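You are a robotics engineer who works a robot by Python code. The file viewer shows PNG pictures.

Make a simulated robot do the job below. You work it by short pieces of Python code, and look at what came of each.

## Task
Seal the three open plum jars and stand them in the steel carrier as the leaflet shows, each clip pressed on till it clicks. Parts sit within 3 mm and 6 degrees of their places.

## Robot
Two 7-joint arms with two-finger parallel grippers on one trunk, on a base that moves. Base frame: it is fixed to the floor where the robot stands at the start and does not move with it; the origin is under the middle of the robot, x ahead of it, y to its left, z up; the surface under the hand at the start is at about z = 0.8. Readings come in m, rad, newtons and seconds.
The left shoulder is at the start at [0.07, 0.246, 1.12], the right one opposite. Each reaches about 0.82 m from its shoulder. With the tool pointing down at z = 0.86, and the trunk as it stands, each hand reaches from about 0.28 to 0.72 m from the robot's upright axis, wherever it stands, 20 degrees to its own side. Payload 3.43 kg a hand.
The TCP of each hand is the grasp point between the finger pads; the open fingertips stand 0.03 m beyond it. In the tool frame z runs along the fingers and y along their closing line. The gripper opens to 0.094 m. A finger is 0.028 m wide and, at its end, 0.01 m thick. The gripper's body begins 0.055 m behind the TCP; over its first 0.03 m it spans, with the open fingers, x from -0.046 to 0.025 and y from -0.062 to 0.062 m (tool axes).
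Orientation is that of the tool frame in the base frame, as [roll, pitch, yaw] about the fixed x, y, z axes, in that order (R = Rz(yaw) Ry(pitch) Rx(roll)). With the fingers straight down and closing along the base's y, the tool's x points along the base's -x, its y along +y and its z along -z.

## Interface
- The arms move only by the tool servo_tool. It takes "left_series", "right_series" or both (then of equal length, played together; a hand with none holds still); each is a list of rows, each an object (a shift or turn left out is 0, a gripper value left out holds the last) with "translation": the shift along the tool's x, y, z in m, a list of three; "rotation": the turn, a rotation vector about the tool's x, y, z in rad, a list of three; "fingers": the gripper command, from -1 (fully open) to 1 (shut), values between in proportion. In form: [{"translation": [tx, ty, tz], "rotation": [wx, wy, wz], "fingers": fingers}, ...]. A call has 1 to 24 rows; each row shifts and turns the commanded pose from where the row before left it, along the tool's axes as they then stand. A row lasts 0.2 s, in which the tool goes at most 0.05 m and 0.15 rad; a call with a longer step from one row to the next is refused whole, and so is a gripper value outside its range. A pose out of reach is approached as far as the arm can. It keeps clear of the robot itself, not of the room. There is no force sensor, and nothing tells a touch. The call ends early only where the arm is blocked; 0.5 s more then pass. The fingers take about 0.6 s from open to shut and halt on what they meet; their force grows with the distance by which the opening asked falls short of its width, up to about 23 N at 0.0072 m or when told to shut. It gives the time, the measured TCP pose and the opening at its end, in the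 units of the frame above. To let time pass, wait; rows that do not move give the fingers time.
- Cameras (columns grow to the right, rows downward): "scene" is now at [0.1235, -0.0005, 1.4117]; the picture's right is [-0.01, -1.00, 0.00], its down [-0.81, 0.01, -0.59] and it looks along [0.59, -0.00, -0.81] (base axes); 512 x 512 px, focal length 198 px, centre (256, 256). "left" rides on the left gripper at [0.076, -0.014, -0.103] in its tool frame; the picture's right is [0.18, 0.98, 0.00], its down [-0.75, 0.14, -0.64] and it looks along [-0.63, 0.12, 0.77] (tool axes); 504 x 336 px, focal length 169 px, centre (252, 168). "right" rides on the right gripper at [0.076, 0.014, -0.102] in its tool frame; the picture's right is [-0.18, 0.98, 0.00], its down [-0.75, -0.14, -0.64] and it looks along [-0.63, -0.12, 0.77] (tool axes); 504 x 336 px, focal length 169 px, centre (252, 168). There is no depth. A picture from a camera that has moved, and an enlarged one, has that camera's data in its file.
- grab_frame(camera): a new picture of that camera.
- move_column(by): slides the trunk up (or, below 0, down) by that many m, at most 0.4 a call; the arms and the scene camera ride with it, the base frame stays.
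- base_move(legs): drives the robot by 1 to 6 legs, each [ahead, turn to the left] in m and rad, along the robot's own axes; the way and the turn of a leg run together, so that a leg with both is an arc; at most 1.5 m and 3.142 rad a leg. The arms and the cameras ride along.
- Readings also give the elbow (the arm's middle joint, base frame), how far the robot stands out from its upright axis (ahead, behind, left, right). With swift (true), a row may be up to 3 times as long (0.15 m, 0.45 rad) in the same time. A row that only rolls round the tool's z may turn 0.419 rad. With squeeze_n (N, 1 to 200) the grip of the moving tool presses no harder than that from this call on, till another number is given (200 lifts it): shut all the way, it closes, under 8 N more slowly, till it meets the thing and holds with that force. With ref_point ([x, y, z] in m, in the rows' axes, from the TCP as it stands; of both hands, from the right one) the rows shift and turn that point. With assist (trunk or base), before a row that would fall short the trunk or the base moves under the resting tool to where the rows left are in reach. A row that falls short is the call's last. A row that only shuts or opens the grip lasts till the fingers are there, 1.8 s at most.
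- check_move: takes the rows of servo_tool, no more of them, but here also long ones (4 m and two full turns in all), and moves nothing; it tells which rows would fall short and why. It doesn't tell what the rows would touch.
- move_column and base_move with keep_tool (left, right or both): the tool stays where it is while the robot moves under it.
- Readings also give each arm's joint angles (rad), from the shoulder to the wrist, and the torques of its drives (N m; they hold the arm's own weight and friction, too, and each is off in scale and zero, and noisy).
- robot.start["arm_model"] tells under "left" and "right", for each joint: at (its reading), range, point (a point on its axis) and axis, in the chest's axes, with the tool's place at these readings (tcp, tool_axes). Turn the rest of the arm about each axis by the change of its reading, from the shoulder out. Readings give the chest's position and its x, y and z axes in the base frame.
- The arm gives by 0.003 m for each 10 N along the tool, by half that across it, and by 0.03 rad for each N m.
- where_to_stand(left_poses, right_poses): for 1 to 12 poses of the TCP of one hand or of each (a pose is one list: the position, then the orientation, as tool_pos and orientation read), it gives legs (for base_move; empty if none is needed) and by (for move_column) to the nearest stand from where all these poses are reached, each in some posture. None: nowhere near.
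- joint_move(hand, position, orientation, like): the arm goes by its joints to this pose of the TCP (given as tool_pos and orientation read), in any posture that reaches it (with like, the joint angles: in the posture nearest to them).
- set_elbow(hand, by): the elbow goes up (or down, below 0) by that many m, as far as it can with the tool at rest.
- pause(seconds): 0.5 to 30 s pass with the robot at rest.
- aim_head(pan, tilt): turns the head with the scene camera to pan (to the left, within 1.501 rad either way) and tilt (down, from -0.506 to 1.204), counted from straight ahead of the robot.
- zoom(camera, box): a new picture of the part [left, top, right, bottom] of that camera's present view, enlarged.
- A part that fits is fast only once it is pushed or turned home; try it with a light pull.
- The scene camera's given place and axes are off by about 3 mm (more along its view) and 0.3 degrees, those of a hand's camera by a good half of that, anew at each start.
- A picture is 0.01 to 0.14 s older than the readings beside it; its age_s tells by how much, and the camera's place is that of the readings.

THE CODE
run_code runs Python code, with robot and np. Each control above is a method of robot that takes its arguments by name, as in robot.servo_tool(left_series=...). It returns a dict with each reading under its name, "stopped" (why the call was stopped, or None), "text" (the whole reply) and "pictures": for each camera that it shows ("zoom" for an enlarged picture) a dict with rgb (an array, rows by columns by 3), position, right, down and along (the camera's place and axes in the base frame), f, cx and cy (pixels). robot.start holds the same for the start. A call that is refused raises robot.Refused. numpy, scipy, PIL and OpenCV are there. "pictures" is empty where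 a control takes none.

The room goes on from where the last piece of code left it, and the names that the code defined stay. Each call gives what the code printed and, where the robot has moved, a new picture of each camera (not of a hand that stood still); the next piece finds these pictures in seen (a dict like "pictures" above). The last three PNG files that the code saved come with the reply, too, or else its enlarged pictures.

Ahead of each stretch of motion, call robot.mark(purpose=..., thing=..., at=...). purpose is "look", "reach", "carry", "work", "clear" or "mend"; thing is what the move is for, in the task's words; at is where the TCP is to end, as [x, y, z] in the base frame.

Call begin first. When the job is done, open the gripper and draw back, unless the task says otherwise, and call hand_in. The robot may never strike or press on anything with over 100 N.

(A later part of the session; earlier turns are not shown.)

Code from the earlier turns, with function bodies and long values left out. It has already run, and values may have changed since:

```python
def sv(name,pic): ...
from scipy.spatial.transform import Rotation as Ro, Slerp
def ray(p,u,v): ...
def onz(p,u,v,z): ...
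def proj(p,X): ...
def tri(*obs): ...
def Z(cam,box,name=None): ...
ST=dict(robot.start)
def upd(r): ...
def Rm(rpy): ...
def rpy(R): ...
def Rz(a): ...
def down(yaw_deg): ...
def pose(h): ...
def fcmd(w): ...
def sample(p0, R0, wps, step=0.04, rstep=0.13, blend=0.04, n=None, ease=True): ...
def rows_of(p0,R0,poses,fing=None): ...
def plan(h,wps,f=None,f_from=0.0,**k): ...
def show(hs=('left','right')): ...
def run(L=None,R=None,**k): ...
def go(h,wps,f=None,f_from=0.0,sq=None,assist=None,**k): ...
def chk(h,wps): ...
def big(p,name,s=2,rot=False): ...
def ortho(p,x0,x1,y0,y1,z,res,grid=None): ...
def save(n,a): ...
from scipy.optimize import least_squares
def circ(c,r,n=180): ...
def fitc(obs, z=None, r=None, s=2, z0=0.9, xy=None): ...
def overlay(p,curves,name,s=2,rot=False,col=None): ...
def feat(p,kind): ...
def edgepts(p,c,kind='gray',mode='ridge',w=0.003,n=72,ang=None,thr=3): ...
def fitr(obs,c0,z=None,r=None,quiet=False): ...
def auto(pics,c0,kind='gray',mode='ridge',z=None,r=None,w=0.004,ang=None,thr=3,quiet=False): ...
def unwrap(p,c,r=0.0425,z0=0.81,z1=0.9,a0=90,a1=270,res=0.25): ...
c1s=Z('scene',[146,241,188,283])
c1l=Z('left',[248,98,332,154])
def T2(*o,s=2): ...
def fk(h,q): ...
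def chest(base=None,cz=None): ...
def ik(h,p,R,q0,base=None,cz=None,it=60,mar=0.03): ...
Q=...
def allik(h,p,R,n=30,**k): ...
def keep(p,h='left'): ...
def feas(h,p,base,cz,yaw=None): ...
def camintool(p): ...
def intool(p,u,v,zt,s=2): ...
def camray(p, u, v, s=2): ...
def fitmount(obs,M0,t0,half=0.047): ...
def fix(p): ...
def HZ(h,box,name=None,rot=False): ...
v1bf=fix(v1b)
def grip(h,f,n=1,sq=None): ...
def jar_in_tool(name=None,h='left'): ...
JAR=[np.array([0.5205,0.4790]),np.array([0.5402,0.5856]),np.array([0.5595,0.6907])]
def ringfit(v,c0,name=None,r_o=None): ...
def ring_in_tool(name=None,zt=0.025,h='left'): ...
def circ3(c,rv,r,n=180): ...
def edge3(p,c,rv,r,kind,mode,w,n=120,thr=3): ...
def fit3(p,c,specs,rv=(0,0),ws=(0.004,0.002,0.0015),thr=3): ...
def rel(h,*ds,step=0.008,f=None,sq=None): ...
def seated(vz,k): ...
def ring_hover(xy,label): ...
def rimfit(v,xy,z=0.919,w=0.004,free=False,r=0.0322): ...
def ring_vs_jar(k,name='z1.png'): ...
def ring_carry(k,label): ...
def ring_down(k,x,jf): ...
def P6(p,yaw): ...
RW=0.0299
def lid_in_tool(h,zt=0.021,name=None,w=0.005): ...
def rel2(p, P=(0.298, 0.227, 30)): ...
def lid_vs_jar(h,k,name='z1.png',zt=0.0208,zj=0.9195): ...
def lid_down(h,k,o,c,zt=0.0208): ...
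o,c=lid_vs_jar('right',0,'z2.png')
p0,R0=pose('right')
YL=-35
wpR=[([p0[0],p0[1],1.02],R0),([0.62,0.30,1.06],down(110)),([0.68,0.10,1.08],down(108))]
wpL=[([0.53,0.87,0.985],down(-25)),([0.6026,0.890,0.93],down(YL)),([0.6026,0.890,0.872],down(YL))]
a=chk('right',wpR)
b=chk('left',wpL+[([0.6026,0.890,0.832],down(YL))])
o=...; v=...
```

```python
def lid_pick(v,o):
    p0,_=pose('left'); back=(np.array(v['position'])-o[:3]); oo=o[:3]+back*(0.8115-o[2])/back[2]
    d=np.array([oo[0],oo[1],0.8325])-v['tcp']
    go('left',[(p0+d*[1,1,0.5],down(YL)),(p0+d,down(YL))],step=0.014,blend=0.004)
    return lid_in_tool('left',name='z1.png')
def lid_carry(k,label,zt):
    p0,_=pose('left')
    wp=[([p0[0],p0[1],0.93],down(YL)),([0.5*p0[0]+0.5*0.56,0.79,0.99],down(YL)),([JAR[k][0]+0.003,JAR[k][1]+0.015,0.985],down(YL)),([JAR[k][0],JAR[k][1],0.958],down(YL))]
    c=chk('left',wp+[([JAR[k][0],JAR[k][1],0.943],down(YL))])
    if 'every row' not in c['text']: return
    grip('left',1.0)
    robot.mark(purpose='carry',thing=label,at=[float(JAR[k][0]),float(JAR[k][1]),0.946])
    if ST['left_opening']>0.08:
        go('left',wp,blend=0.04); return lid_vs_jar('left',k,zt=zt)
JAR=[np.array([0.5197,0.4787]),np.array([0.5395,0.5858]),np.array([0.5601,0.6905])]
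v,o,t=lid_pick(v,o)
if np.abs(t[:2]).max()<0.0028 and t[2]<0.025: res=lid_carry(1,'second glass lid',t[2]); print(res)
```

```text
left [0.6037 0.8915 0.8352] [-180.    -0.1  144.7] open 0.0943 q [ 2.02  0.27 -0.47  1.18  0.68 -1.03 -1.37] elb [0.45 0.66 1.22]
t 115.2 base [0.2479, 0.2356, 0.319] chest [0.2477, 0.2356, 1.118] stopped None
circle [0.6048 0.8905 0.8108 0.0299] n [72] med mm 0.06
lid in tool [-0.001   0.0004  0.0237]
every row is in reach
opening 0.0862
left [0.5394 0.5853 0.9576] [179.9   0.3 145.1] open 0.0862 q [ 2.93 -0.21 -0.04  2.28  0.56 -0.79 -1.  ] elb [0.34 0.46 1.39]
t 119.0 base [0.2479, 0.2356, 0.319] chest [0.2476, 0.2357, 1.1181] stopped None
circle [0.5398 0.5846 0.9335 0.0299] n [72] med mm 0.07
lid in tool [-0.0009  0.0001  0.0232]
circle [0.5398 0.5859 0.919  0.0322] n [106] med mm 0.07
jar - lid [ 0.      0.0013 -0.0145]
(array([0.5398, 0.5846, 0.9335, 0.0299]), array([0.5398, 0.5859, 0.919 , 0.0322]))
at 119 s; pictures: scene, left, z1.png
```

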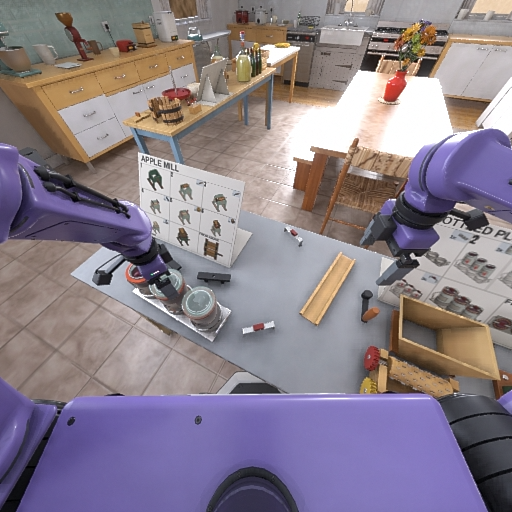

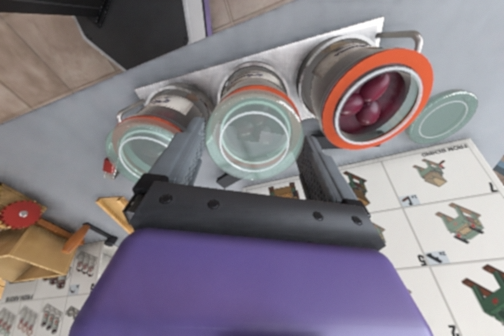

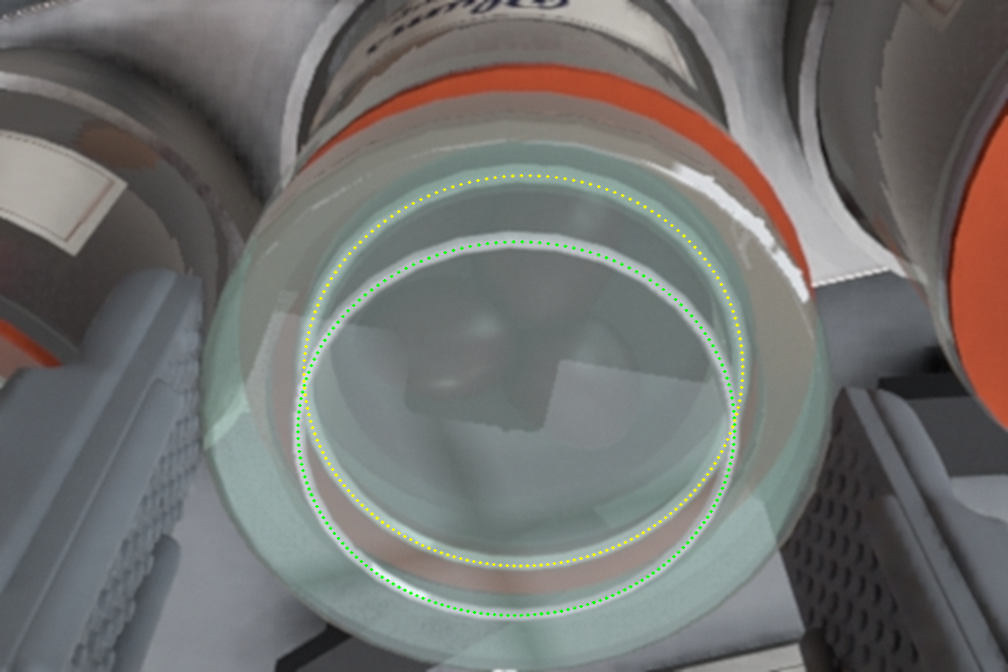

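```python
o,c=res; d=c[:3]-o[:3]; zt=0.0232
rel('left',[d[0]*0.8,d[1]*0.8,-0.0005],[0,0,d[2]+0.0005+0.0058-0.003],step=0.004)
o,c=lid_vs_jar('left',1,'z2.png',zt=zt)
```

```text
left [0.5385 0.586  0.9482] [-180.     0.2  145. ] open 0.0862 q [ 2.9  -0.2  -0.05  2.28  0.55 -0.76 -1.02] elb [0.35 0.47 1.39]
t 120.4 base [0.2479, 0.2356, 0.319] chest [0.2469, 0.2349, 1.1191] stopped None
circle [0.5397 0.5847 0.9244 0.0299] n [72] med mm 0.07
lid in tool [-0.0011  0.0001  0.0233]
circle [0.5399 0.585  0.9171 0.0322] n [82] med mm 0.05
jar - lid [ 0.0003  0.0003 -0.0074]
at 120 s; pictures: scene, left, z2.png
```

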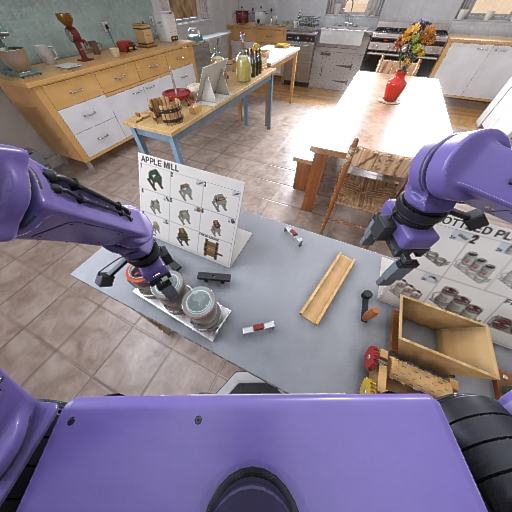

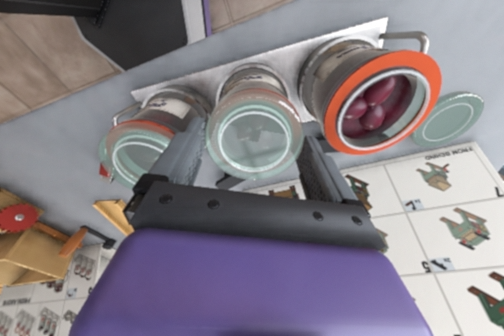

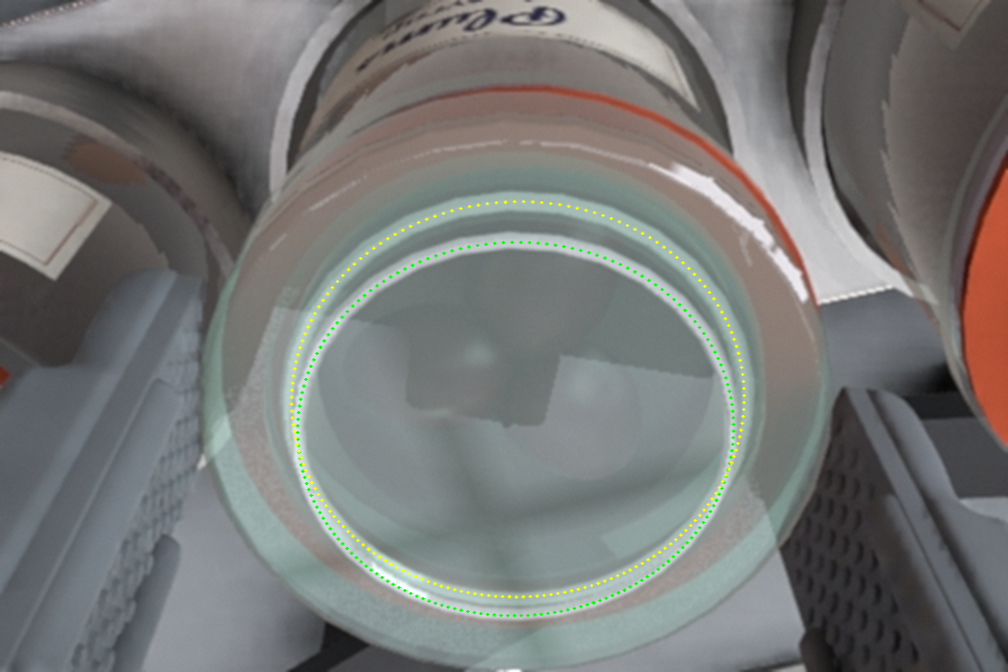

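```python
robot.mark(purpose='work',thing='glass lid on the middle jar',at=[0.5395,0.5858,0.946])
upd(robot.servo_tool(left_series=[{'translation':[0,0,0.002]}])); show(['left'])
robot.mark(purpose='clear',thing='glass lid on the middle jar',at=[0.5395,0.5858,0.99])
grip('left',-1.0); show(['left'])
v,o,t=lid_in_tool('left',zt=0.021,w=0.004)
o,c=lid_vs_jar('left',1,'z2.png',zt=t[2])
v=HZ('left',[390,75,500,155]); L2=auto([v],[0.6907,0.84,0.8115,RW],z=0.8115,r=RW,w=0.006,thr=1.5)
```

```text
left [0.5385 0.586  0.9482] [180.    0.3 145.1] open 0.0862 q [ 2.9  -0.2  -0.05  2.28  0.55 -0.76 -1.02] elb [0.35 0.47 1.39]
t 120.8 base [0.2479, 0.2356, 0.319] chest [0.2467, 0.2347, 1.1191] stopped None
opening 0.094
left [0.5395 0.5862 0.9446] [180.    0.3 145.1] open 0.094 q [ 2.89 -0.2  -0.05  2.28  0.55 -0.74 -1.02] elb [0.35 0.47 1.39]
t 121.5 base [0.2479, 0.2356, 0.319] chest [0.2469, 0.2349, 1.119] stopped None
circle [0.5405 0.5852 0.9248 0.0299] n [72] med mm 0.07
lid in tool [-0.0012  0.0005  0.0197]
circle [0.5405 0.5852 0.9248 0.0299] n [72] med mm 0.07
lid in tool [-0.0012  0.0005  0.0197]
circle [0.5408 0.5855 0.9173 0.0322] n [86] med mm 0.07
jar - lid [ 0.0003  0.0003 -0.0075]
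circle [0.6919 0.8398 0.8115 0.0299] n [72] med mm 0.13
at 122 s; pictures: scene, left, z2.png
```

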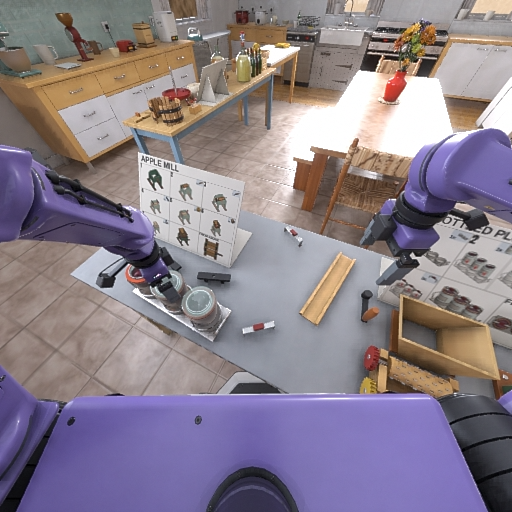

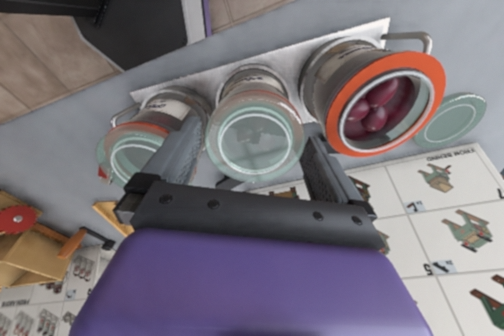

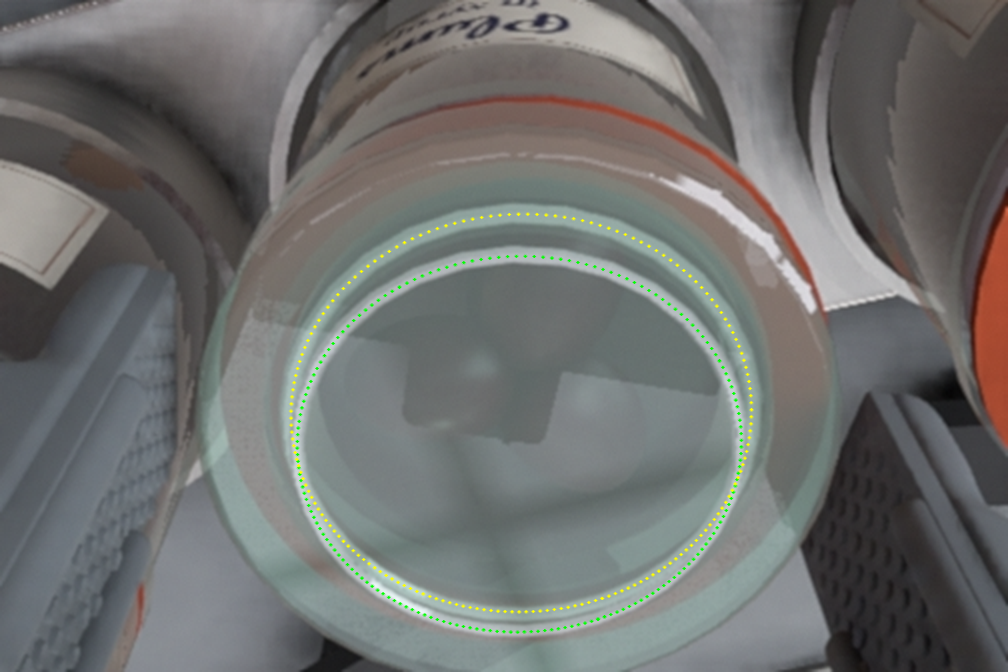

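```python
p0,R0=pose('left')
wp=[([p0[0],p0[1],0.995],R0),([0.62,0.76,0.99],down(YL)),([0.6915,0.8398,0.925],down(YL)),([0.6915,0.8398,0.875],down(YL))]
c=chk('left',wp+[([0.6915,0.8398,0.832],down(YL))])
if 'every row' in c['text']:
    robot.mark(purpose='reach',thing='third glass lid',at=[0.6915,0.8398,0.8325])
    go('left',wp,blend=0.03)
    v,o,t=lid_in_tool('left',zt=0.063)
    vv=HZ('left',[120,30,390,210])
    def fingers(c,R,half=0.047,zt=0.03,th=0.01):
        out=[]
        for s_ in(-1,1):
            P_=[[x,s_*y,zt] for x,y in[(a,half) for a in np.linspace(-.014,.014,12)]+[(a,half+th) for a in np.linspace(-.014,.014,12)]]
            out.append(np.array(P_)@R.T+c)
        return np.vstack(out)
    overlay(vv,[circ(o,RW),fingers([o[0],o[1],0.833],down(YL)),fingers([o[0],o[1],0.853],down(YL))],'z1.png')
```

```text
every row is in reach
left [0.6887 0.8407 0.8763] [-179.9   -0.1  145. ] open 0.094 q [ 1.9   0.74  0.71  1.02 -0.59 -1.42 -0.47] elb [0.39 0.73 1.17]
t 126.3 base [0.2478, 0.2356, 0.319] chest [0.2471, 0.2357, 1.1201] stopped None
circle [0.6934 0.8398 0.8106 0.0299] n [72] med mm 0.06
lid in tool [-0.0044  0.0026  0.065 ]
at 126 s; pictures: scene, left, z1.png
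```

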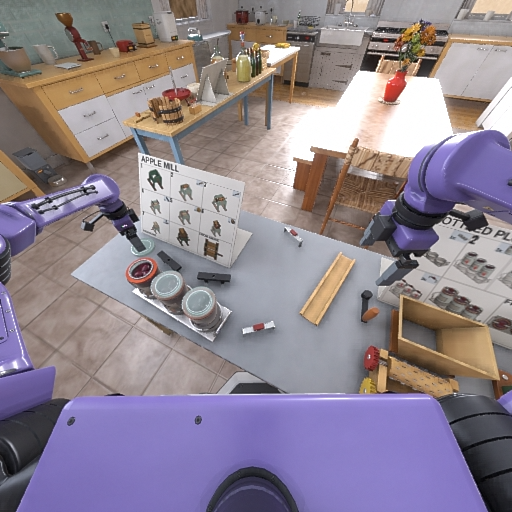

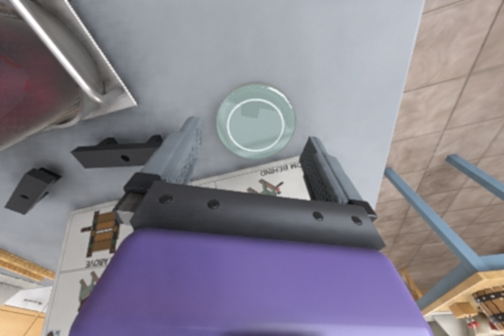

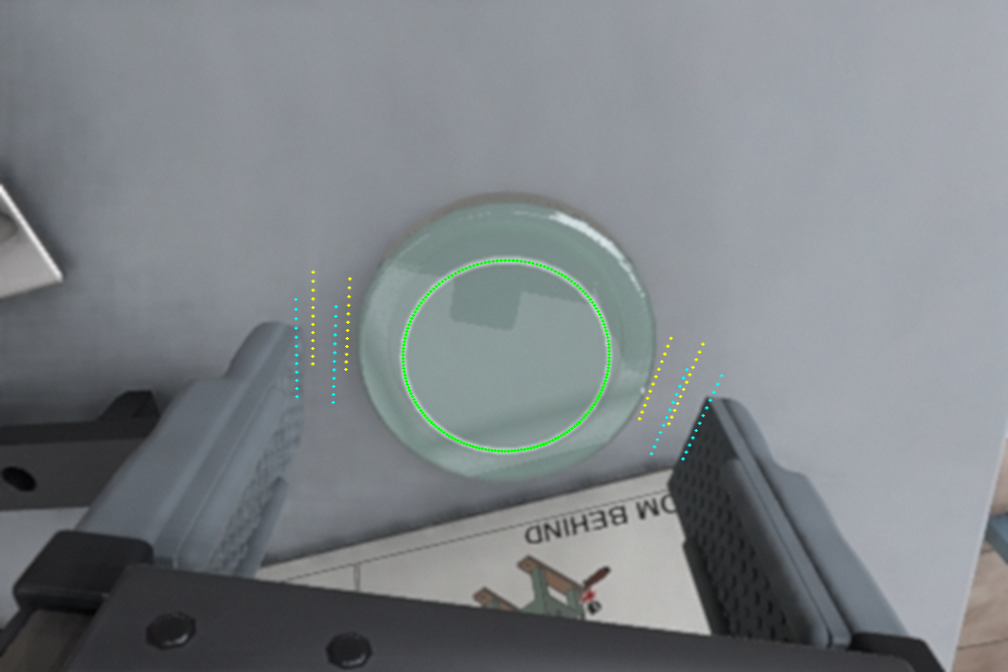

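```python
v,o,t=lid_pick(v,o); zt=t[2]
if np.abs(t[:2]).max()<0.0028 and t[2]<0.025: res=lid_carry(2,'third glass lid',t[2]); print(res)
```

```text
left [0.6951 0.8397 0.8306] [-179.9   -0.1  145. ] open 0.094 q [ 1.78  0.69  0.71  0.93 -0.58 -1.34 -0.53] elb [0.41 0.73 1.15]
t 127.8 base [0.2479, 0.2356, 0.319] chest [0.2471, 0.2358, 1.1201] stopped None
circle [0.6931 0.84   0.8106 0.0299] n [72] med mm 0.06
lid in tool [ 0.0014 -0.0008  0.0196]
every row is in reach
opening 0.0863
left [0.5602 0.6894 0.9586] [179.7   0.1 145. ] open 0.0863 q [ 2.62  1.13  0.46  2.04 -0.81 -1.57  0.17] elb [0.24 0.76 1.22]
t 131.3 base [0.2479, 0.2356, 0.319] chest [0.2488, 0.2353, 1.1193] stopped None
circle [0.5595 0.6906 0.9388 0.0299] n [72] med mm 0.08
lid in tool [0.0017 0.0001 0.0191]
circle [0.5604 0.6896 0.9188 0.0322] n [108] med mm 0.05
jar - lid [ 0.0009 -0.001  -0.02  ]
(array([0.5595, 0.6906, 0.9388, 0.0299]), array([0.5604, 0.6896, 0.9188, 0.0322]))
at 131 s; pictures: scene, left, z1.png
```

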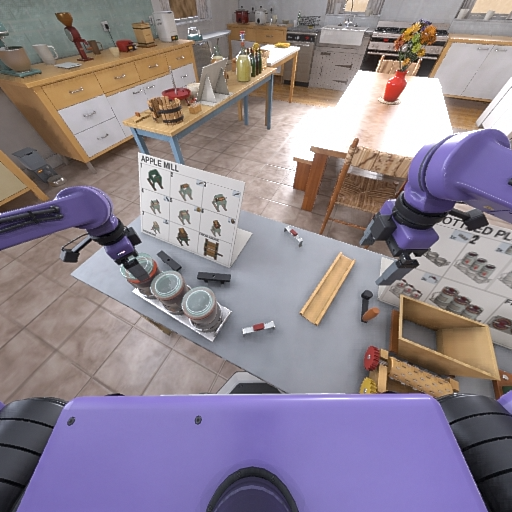

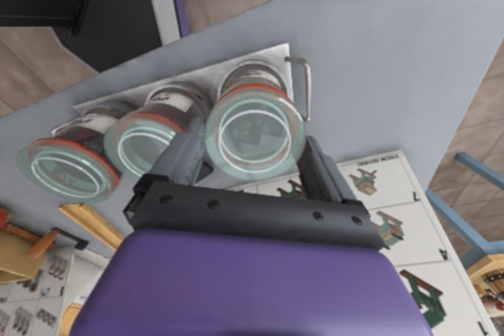

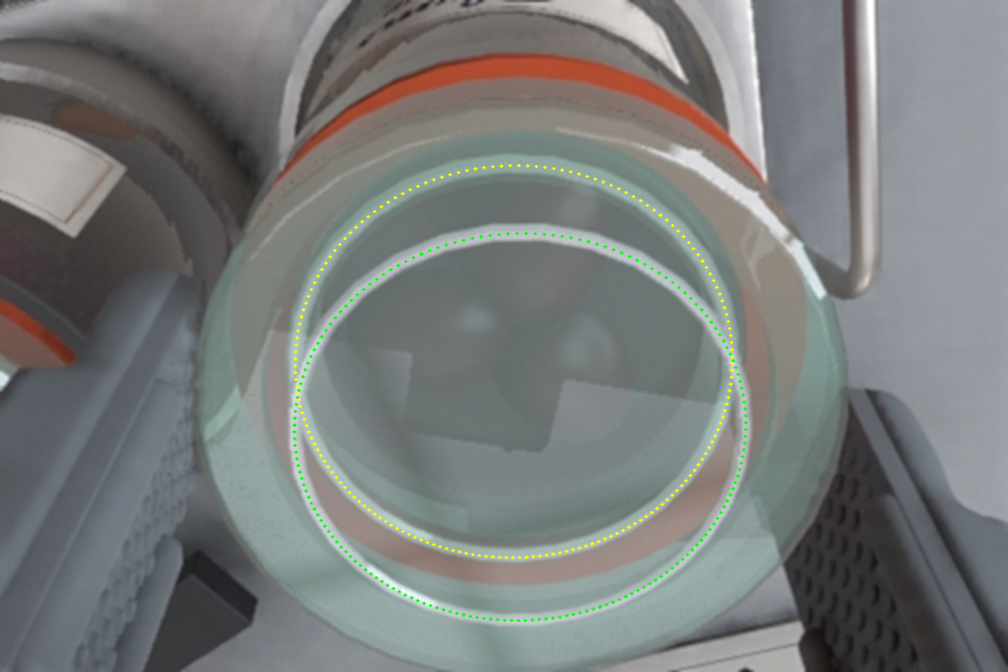

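```python
o,c=res; d=c[:3]-o[:3]; zt=0.0191
rel('left',[d[0]*0.8,d[1]*0.8,-0.004],[0,0,d[2]+0.004+0.0058-0.004],step=0.0045)
o,c=lid_vs_jar('left',2,'z2.png',zt=zt)
```

```text
left [0.5612 0.6906 0.9444] [179.7   0.2 145. ] open 0.0864 q [ 2.59  1.13  0.46  2.04 -0.85 -1.52  0.15] elb [0.25 0.76 1.22]
t 132.9 base [0.2479, 0.2356, 0.319] chest [0.2476, 0.2351, 1.1203] stopped None
circle [0.5596 0.6909 0.9252 0.0299] n [72] med mm 0.07
lid in tool [0.0016 0.0001 0.0188]
circle [0.5608 0.6909 0.9177 0.0322] n [73] med mm 0.07
jar - lid [ 0.0012  0.0001 -0.0075]
at 133 s; pictures: scene, left, z2.png
```

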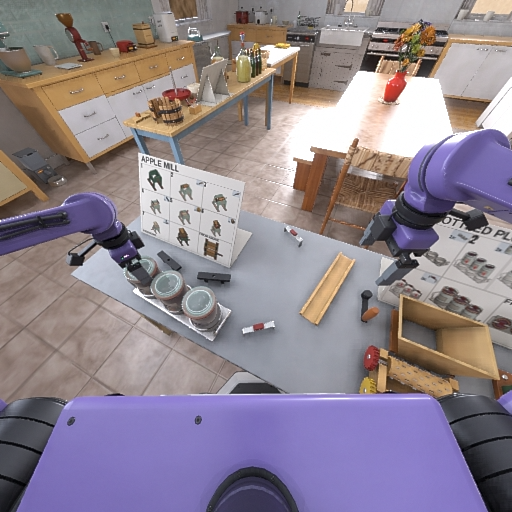

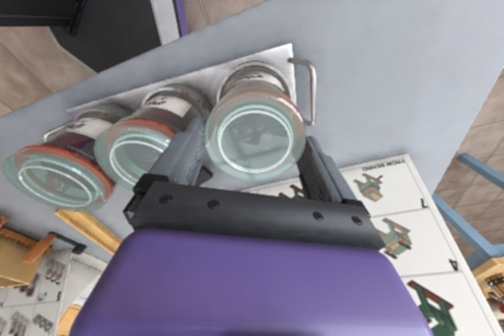

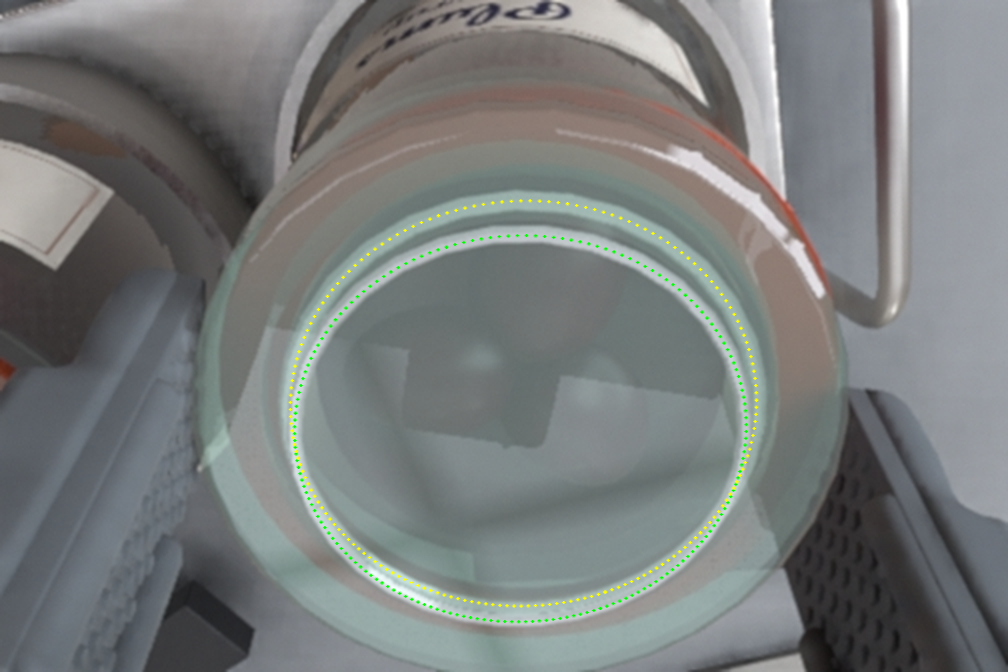

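```python
c1lf=fix(c1l)
for k,(a,b) in {'Lfar':((735,319),(455,272)),'Lnear':((725,254),(453,231)),'Rfar':((280,466),(118,419)),'Rnear':((260,406),(104,383)),'bendLfar':((700,333),(433,288)),'bendLnear':((690,268),(430,245))}.items():
    Q[k],e=T2((c1lf,*a),(v1bf,*b));print(k,Q[k],e)
C1=(Q['Lfar']+Q['Lnear']+Q['Rfar']+Q['Rnear'])/4;print(C1)
p0,R0=pose('left')
for y in(31.7,-148.3):
    wp=[([p0[0],p0[1],1.0],R0),([0.56,0.45,1.0],down((y-35)/2)),([C1[0],C1[1]+0.01,0.96],down(y)),([C1[0],C1[1],0.90],down(y))]
    y2=-10.6 if y>0 else -190.6
    chk('left',wp+[([C1[0],C1[1],0.866],down(y)),([C1[0],C1[1],1.0],down(y)),([*JAR[1],1.0],down(y2)),([*JAR[1],0.945],down(y2)),([*JAR[2],1.0],down(y2)),([*JAR[2],0.945],down(y2))])
```

```text
Traceback (most recent call last):
  File "code73", line 4, in <module>
    Q[k],e=T2((c1lf,*a),(v1bf,*b));print(k,Q[k],e)
    ~^^^
IndexError: only integers, slices (`:`), ellipsis (`...`), numpy.newaxis (`None`) and integer or boolean arrays are valid indices
at 133 s; pictures: none, as the robot has not moved
```

```python
QQ={}
for k,(a,b) in {'Lfar':((735,319),(455,272)),'Lnear':((725,254),(453,231)),'Rfar':((280,466),(118,419)),'Rnear':((260,406),(104,383)),'bendLfar':((700,333),(433,288)),'bendLnear':((690,268),(430,245))}.items():
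    QQ[k],e=T2((c1lf,*a),(v1bf,*b));print(k,QQ[k],e)
C1=(QQ['Lfar']+QQ['Lnear']+QQ['Rfar']+QQ['Rnear'])/4;print(C1)
p0,R0=pose('left')
for y in(31.7,-148.3):
    wp=[([p0[0],p0[1],1.0],R0),([0.56,0.45,1.0],down((y-35)/2)),([C1[0],C1[1]+0.01,0.96],down(y)),([C1[0],C1[1],0.90],down(y))]
    y2=-10.6 if y>0 else -190.6
    chk('left',wp+[([C1[0],C1[1],0.866],down(y)),([C1[0],C1[1],1.0],down(y)),([*JAR[1],1.0],down(y2)),([*JAR[1],0.945],down(y2)),([*JAR[2],1.0],down(y2)),([*JAR[2],0.945],down(y2))])
```

```text
Lfar [0.5115 0.3596 0.8309] [0.0009, 0.0009]
Lnear [0.4997 0.3524 0.8309] [0.0004, 0.0004]
Rfar [0.5612 0.2813 0.8283] [0.0008, 0.0008]
Rnear [0.5498 0.2742 0.8258] [0.0008, 0.0008]
bendLfar [0.5142 0.3524 0.8349] [0.0006, 0.0006]
bendLnear [0.5025 0.3457 0.8339] [0.0004, 0.0004]
[0.5305 0.3169 0.829 ]
every row is in reach
every row is in reach
at 133 s; pictures: scene
```

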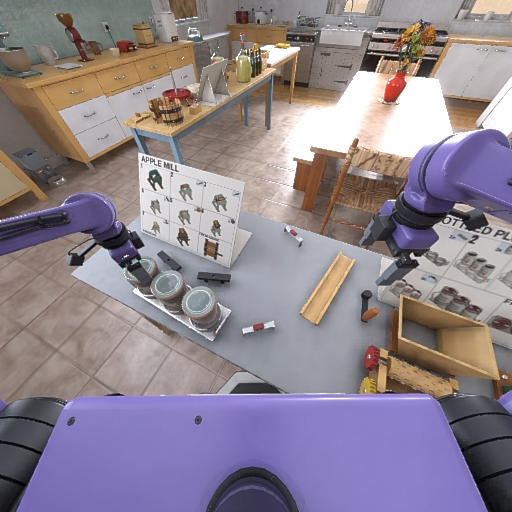

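```python
y=31.7
wp=[([p0[0],p0[1],1.0],R0),([0.555,0.45,1.0],down(5)),([C1[0],C1[1]+0.01,0.96],down(y)),([C1[0],C1[1],0.895],down(y))]
robot.mark(purpose='clear',thing='glass lid on the far jar',at=[float(p0[0]),float(p0[1]),1.0])
grip('left',-1.0)
robot.mark(purpose='reach',thing='near clip',at=[float(C1[0]),float(C1[1]),0.867])
go('left',wp,f=fcmd(0.046),f_from=1.3,blend=0.03)
k1=HZ('left',[185,75,320,165],'z1.png')
ks=Z('scene',[232,300,287,355]); big(ks,'z2.png')
kj=Z('scene',[115,245,230,360]); big(kj,'z3.png')
```

```text
opening 0.0938
left [0.5295 0.316  0.8968] [-180.    -0.5 -148.4] open 0.046 q [ 2.61 -0.14  0.85  2.18 -0.4  -0.67  1.72] elb [0.41 0.48 1.35]
t 136.9 base [0.2479, 0.2356, 0.319] chest [0.2475, 0.2354, 1.1192] stopped None
at 137 s; pictures: scene, left, z1.png, z2.png, z3.png
```

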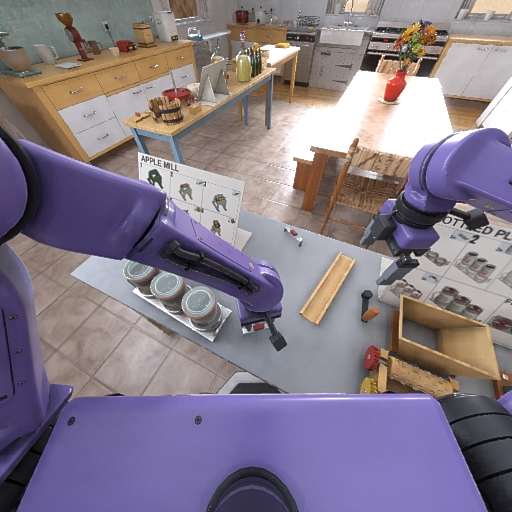

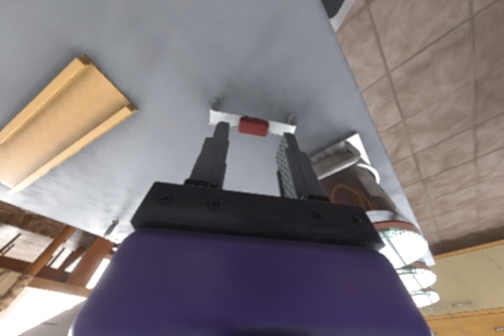

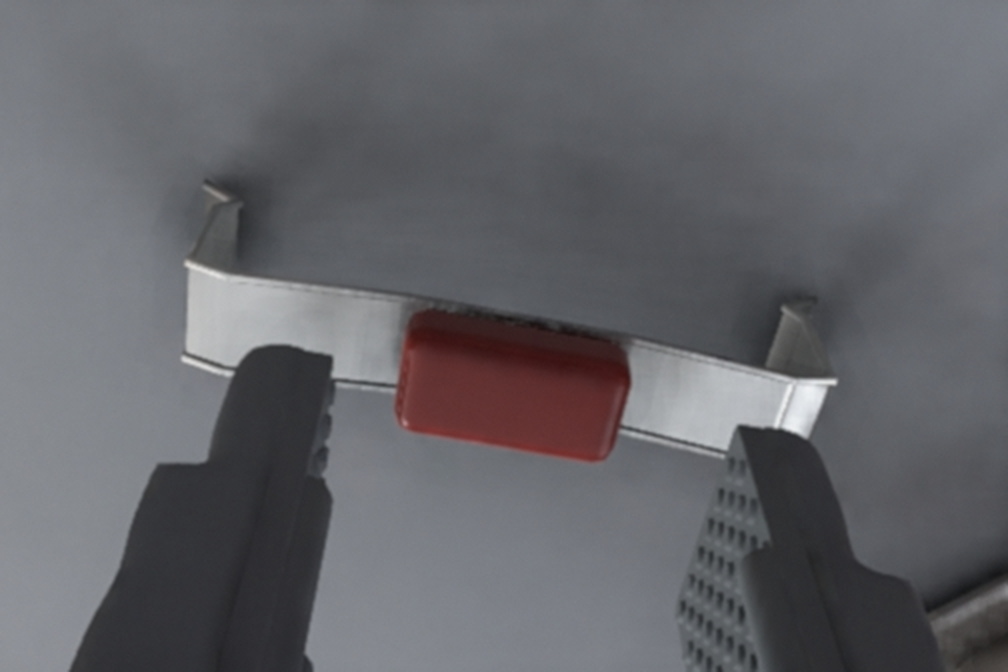

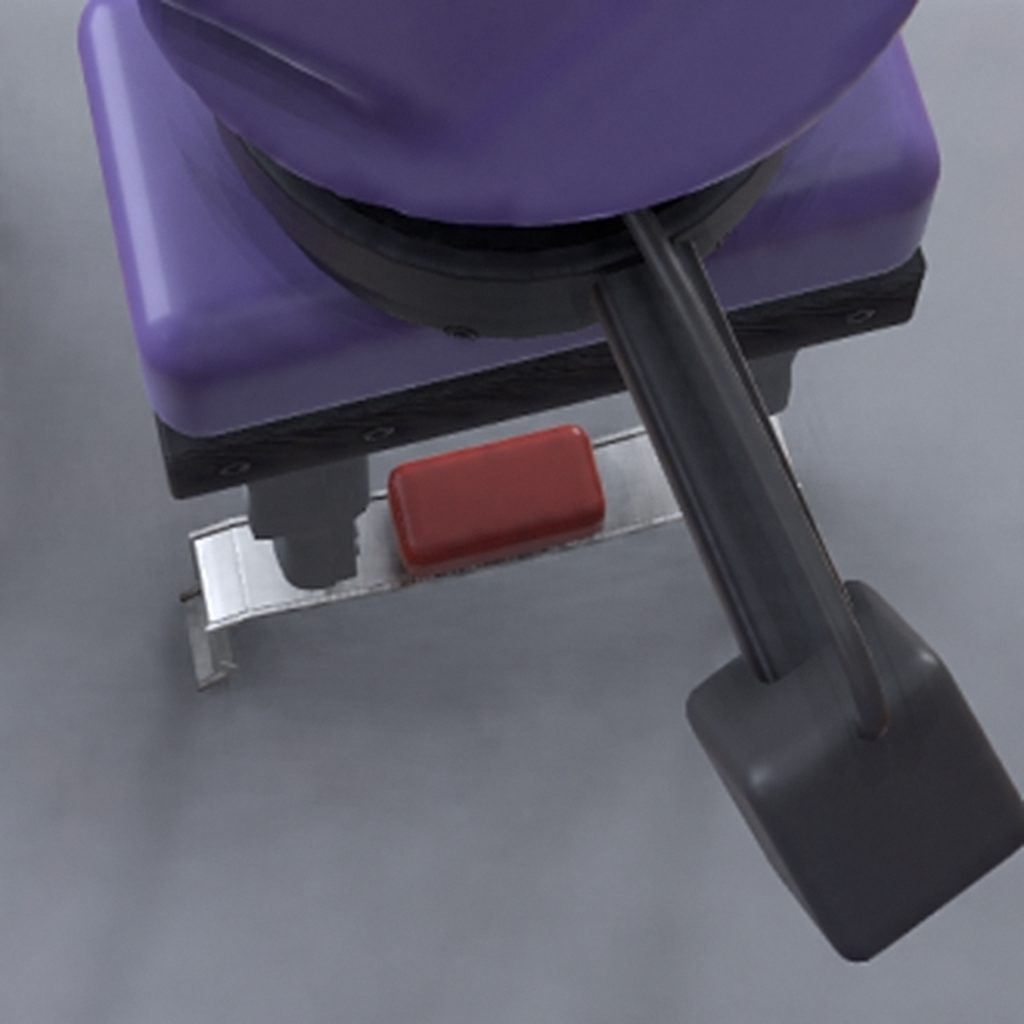

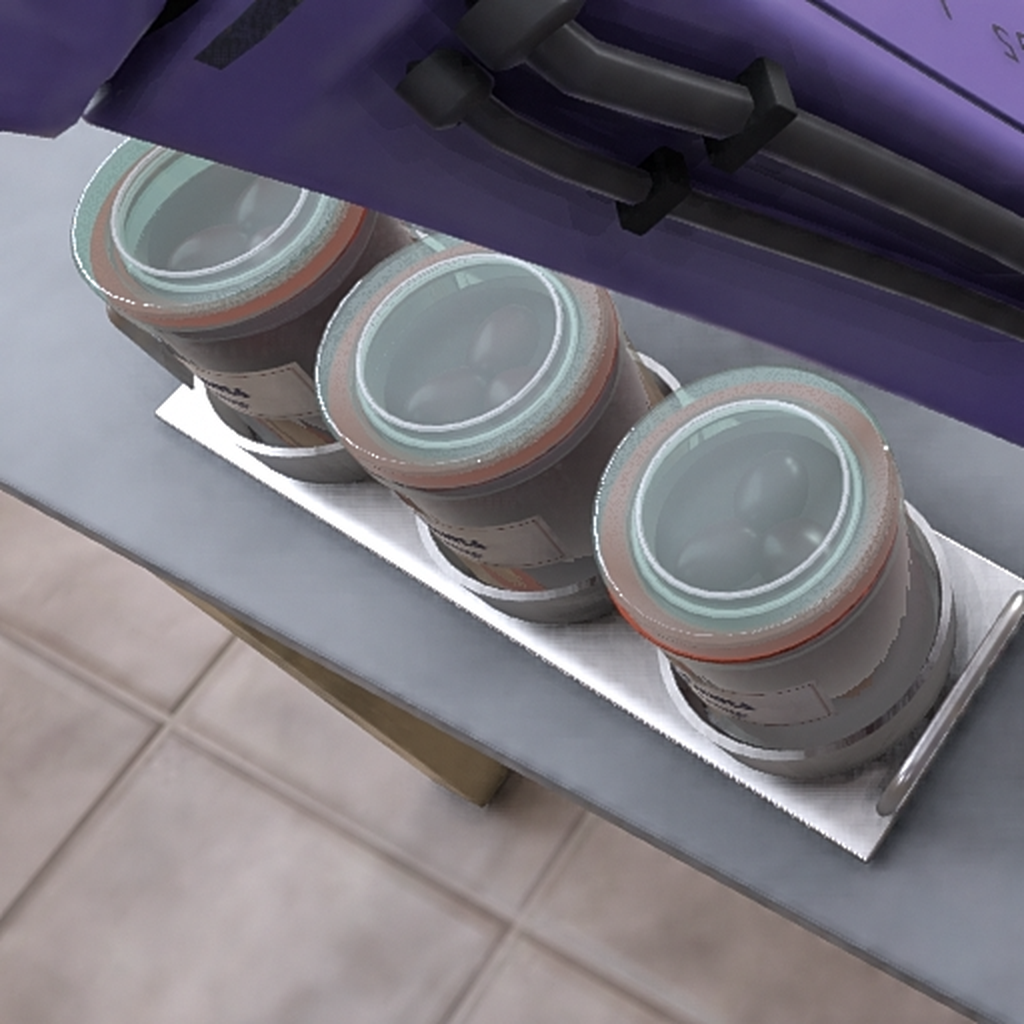

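```python
# model points: (name, s sign, n sign); s along clip axis, n across (near = +n side as given per view)
OB=[(k1,{('sh',-1,1):(186,263),('sh',-1,-1):(183,358),('sh',1,1):(835,381),('ft',-1,1):(205,184),('kn',-1,1):(241,203),('ft',1,1):(816,300),('kn',1,1):(783,308),('bd',-1,1):(228,275),('bd',1,1):(793,379)}),
    (c1lf,{('sh',1,-1):(735,319),('sh',1,1):(725,254),('sh',-1,-1):(280,466),('sh',-1,1):(260,406),('ft',1,1):(700,184),('ft',-1,1):(235,342),('kn',1,1):(676,206),('kn',-1,1):(266,345),('bd',1,-1):(700,333),('bd',1,1):(690,268)}),
    (v1bf,{('sh',1,-1):(455,272),('sh',1,1):(453,231),('sh',-1,-1):(118,419),('sh',-1,1):(104,383),('ft',1,1):(394,187),('ft',-1,1):(66,344),('ft',-1,-1):(77,379),('bd',1,-1):(433,288),('bd',1,1):(430,245),('kn',1,1):(381,203),('kn',-1,1):(89,344)}),
    (c1s,{('sh',1,-1):(137,581),('sh',1,1):(163,653),('sh',-1,-1):(767,311),('sh',-1,1):(798,378),('ft',1,1):(232,776),('ft',-1,1):(881,488),('ft',-1,-1):(851,420),('kn',1,1):(258,737),('kn',-1,1):(841,466),('bd',1,-1):(178,551),('bd',1,1):(205,625),('bd',-1,-1):(722,319),('bd',-1,1):(752,387)}),
    (ks,{('sh',1,-1):(191,536),('sh',1,1):(207,629),('ft',1,1):(199,690),('kn',1,1):(235,667),('bd',1,1):(248,617)})]
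names=['sh','ft','kn','bd']
def mp(x,key):
    i=names.index(key[0]);a,z=x[4+2*i],x[5+2*i];yw=x[2];ax=np.array([np.cos(yw),np.sin(yw),0]);nx=np.array([-ax[1],ax[0],0])
    return np.array([x[0],x[1],z])+ax*a*key[1]+nx*x[3]*key[2]
def resm(x):
    o=[]
    for i,(p,D) in enumerate(OB):
        off=x[12+3*i:15+3*i];o+=list(off*1000*(0.3 if i<3 else 0.05)*(3 if i==0 else 1))
        for key,(u,v_) in D.items():
            c,d=ray(p,u/2,v_/2);o+=list(np.cross(d,mp(x,key)-c-off)*1000)
    return np.array(o)
x0=np.r_[0.53,0.316,np.radians(121.7),0.007,0.046,0.833,0.049,0.802,0.043,0.809,0.04,0.835,np.zeros(15)]
f=least_squares(resm,x0,x_scale=0.001,loss='soft_l1',f_scale=0.3);xm=f.x
print(xm[:2],np.degrees(xm[2]),'w',xm[3],dict(zip(names,xm[4:12].reshape(4,2).round(4).tolist())),'rms',np.sqrt(np.mean(f.fun**2)));print(xm[12:].reshape(5,3))
ax=np.array([np.cos(xm[2]),np.sin(xm[2]),0]);nx=np.array([-ax[1],ax[0],0]);cc=np.array([xm[0],xm[1],0])
def onplane(p,u,v,n,off=np.zeros(3)):
    c,d=ray(p,u/2,v/2);c=c+off;X=c+d*((n-(c-cc)@nx)/(d@nx));return np.array([(X-cc)@ax,X[2]]).round(4)
print('near edge k1',[onplane(k1,u,v_,xm[3],xm[12:15]) for u,v_ in[(228,275),(300,283),(370,292),(430,300),(520,316),(620,333),(700,354),(793,379)]])
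print('near edge scene',[onplane(c1s,u,v_,xm[3],xm[21:24]) for u,v_ in[(205,625),(290,595),(385,562),(490,517),(600,470),(680,424),(752,387)]])
print('far edge scene',[onplane(c1s,u,v_,-xm[3],xm[21:24]) for u,v_ in[(178,551),(340,500),(570,405),(722,319)]])
print('block far top edge: scene',[onplane(c1s,u,v_,-0.0065,xm[21:24]) for u,v_ in[(342,442),(525,364)]],'k1',[onplane(k1,u,v_,-0.0065,xm[12:15]) for u,v_ in[(405,429),(595,461)]])
```

```text
[0.5304 0.3162] 121.3144394038963 w 0.007167428930743306 {'sh': [0.0463, 0.831], 'ft': [0.0493, 0.8003], 'kn': [0.0432, 0.8059], 'bd': [0.0398, 0.8331]} rms 0.29348446295145675
[[-0.0001  0.     -0.    ]
 [ 0.0001 -0.0002  0.0003]
 [ 0.0015  0.0003  0.0001]
 [ 0.0023 -0.0014 -0.0047]
 [ 0.0008 -0.0037  0.0007]]
near edge k1 [array([-0.0403,  0.833 ]), array([-0.0309,  0.8313]), array([-0.0213,  0.83  ]), array([-0.013 ,  0.8289]), array([-0.0001,  0.8287]), array([0.0145, 0.8281]), array([0.0261, 0.8303]), array([0.0396, 0.8331])]
near edge scene [array([0.0398, 0.833 ]), array([0.0283, 0.8316]), array([0.0154, 0.83  ]), array([0.0002, 0.8298]), array([-0.0158,  0.8295]), array([-0.0285,  0.8318]), array([-0.0397,  0.8329])]
far edge scene [array([0.0396, 0.8335]), array([0.0179, 0.8299]), array([-0.0157,  0.829 ]), array([-0.04  ,  0.8331])]
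block far top edge: scene [array([0.0131, 0.8417]), array([-0.0133,  0.8416])] k1 [array([-0.0138,  0.8417]), array([0.0134, 0.8415])]
at 137 s; pictures: none, as the robot has not moved
```

```python
CM={'sh':(0.0463,-0.0107),'ft':(0.0493,-0.0414),'kn':(0.0432,-0.0358),'bd':(0.0398,-0.0086),'fl':(0.015,-0.0127)}  # s, height relative to block top
def clip_pts(c,Rc,keys=None):
    # Rc columns: clip axis, across, up ; c = centre of block top
    if keys is not None: return np.array([c+Rc@[CM[k][0]*s_,0.0072*n_,CM[k][1]] for k,s_,n_ in keys])
    out=[]
    for n_ in(-1,1):
        prof=[(-CM[k][0],CM[k][1]) for k in('ft','kn','sh','bd','fl')]+[(CM[k][0],CM[k][1]) for k in('fl','bd','sh','kn','ft')]
        for a,b in zip(prof[:-1],prof[1:]):
            m=max(2,int(np.hypot(a[0]-b[0],a[1]-b[1])/0.002))
            for t_ in np.linspace(0,1,m): out.append([a[0]+(b[0]-a[0])*t_,0.0072*n_,a[1]+(b[1]-a[1])*t_])
    for t_ in np.linspace(-1,1,10): out+=[[0.0137*t_,0.006,0],[0.0137*t_,-0.006,0]]
    return np.array(out)@Rc.T+c
def clip_fit(p,D,c0,R0,free=(0,1,2,3,4,5)):
    keys=list(D);rays=[ray(p,u/2,v_/2) for u,v_ in D.values()]
    def un(x):
        y=np.zeros(6);y[list(free)]=x;return c0+y[:3],Ro.from_rotvec(y[3:]).as_matrix()@R0
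    def res(x):
        c,R=un(x);return np.concatenate([np.cross(d,X-o)*1000 for (o,d),X in zip(rays,clip_pts(c,R,keys))])
    f=least_squares(res,np.zeros(len(free)),x_scale=np.array([.001,.001,.001,.02,.02,.02])[list(free)]);c,R=un(f.x)
    print('clip top',c,'rpy',np.degrees(rpy(R)).round(1),'rms %.2f'%np.sqrt(np.mean(f.fun**2)));return c,R
p0,_=pose('left'); d=np.array([0.5304,0.3162,0.8625])-k1['tcp']
go('left',[(p0+d*[1,1,0.45],down(31.3)),(p0+d,down(31.3))],step=0.012,blend=0.004,f=fcmd(0.040))
k2=HZ('left',[180,80,330,180],'z2.png'); overlay(k2,[clip_pts(np.array([0.5304,0.3162,0.8417]),Rz(np.radians(121.3)))],'z1.png'); print(k2['tcp'])
```

```text
left [0.5301 0.3165 0.8637] [-179.8    0.  -148.4] open 0.0404 q [ 2.56 -0.24  0.81  2.16 -0.45 -0.56  1.72] elb [0.43 0.46 1.34]
t 138.0 base [0.2479, 0.2356, 0.319] chest [0.2476, 0.2355, 1.1193] stopped None
[0.5308 0.3166 0.8636]
at 138 s; pictures: scene, left, z2.png, z1.png
```

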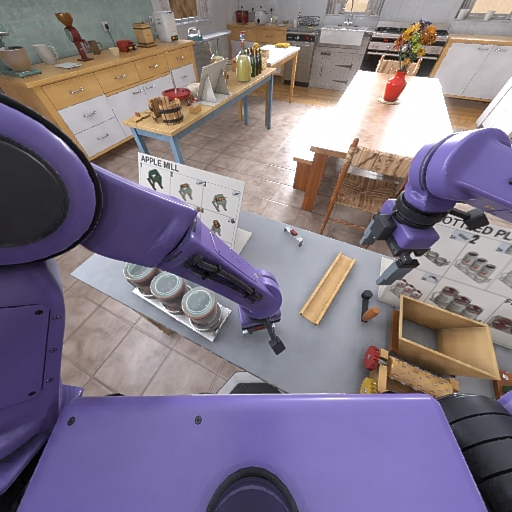

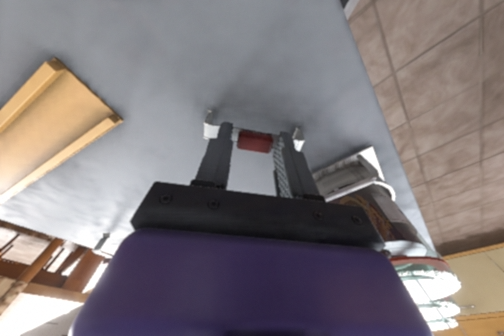

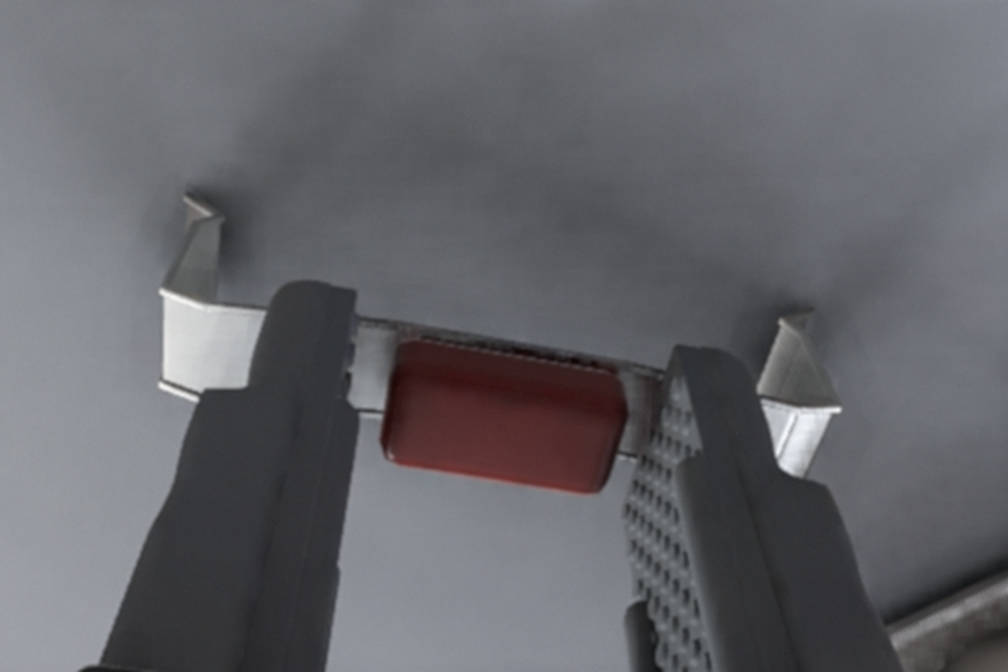

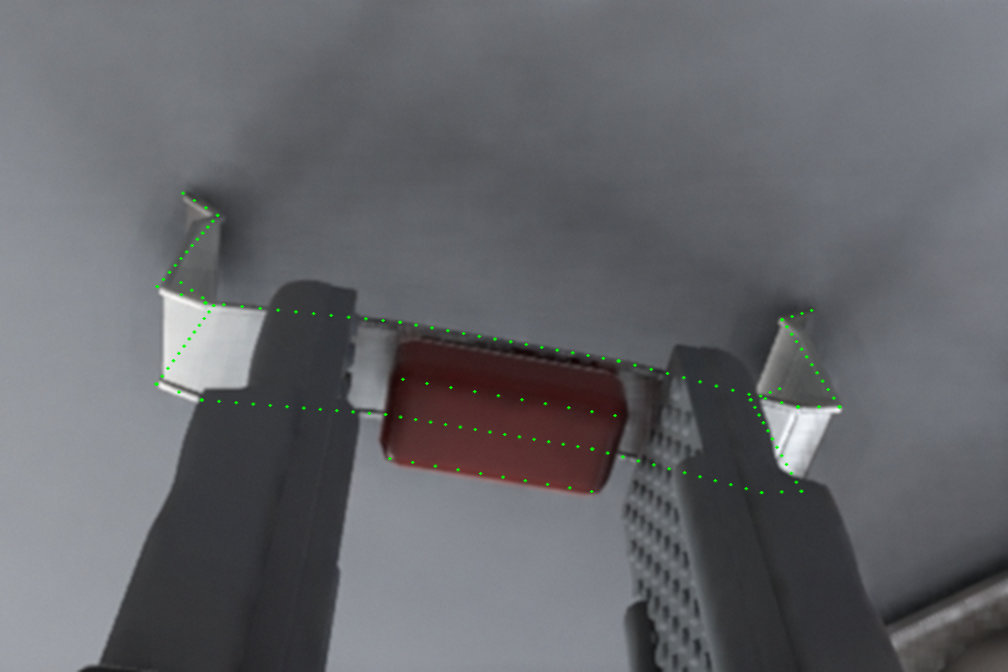

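```python
JAR=[np.array([0.5199,0.4786]),np.array([0.5400,0.5853]),np.array([0.5598,0.6906])]
YC=-10.6
p0,_=pose('left')
wp=[([p0[0],p0[1],0.96],down(31.3)),([0.53,0.37,1.02],down(20)),([JAR[1][0],JAR[1][1]-0.02,1.02],down(YC)),([*JAR[1],0.997],down(YC))]
c=chk('left',wp+[([*JAR[1],0.945],down(YC))])
if 'every row' in c['text']:
    grip('left',1.0)
    robot.mark(purpose='carry',thing='near clip',at=[float(JAR[1][0]),float(JAR[1][1]),0.997])
    if 0.024<ST['left_opening']<0.034:
        go('left',wp,blend=0.03,step=0.035)
        k3=HZ('left',[175,65,335,172],'z1.png')
        big(Z('scene',[135,250,205,320]),'z2.png')
```

```text
every row is in reach
opening 0.031
left [0.5426 0.5869 0.9954] [-179.8    0.   169.1] open 0.031 q [ 2.7   0.98  0.56  2.24 -0.66 -1.53  0.83] elb [0.25 0.74 1.27]
t 141.8 base [0.2478, 0.2356, 0.319] chest [0.2476, 0.2357, 1.1191] stopped None
at 142 s; pictures: scene, left, z1.png, z2.png
```

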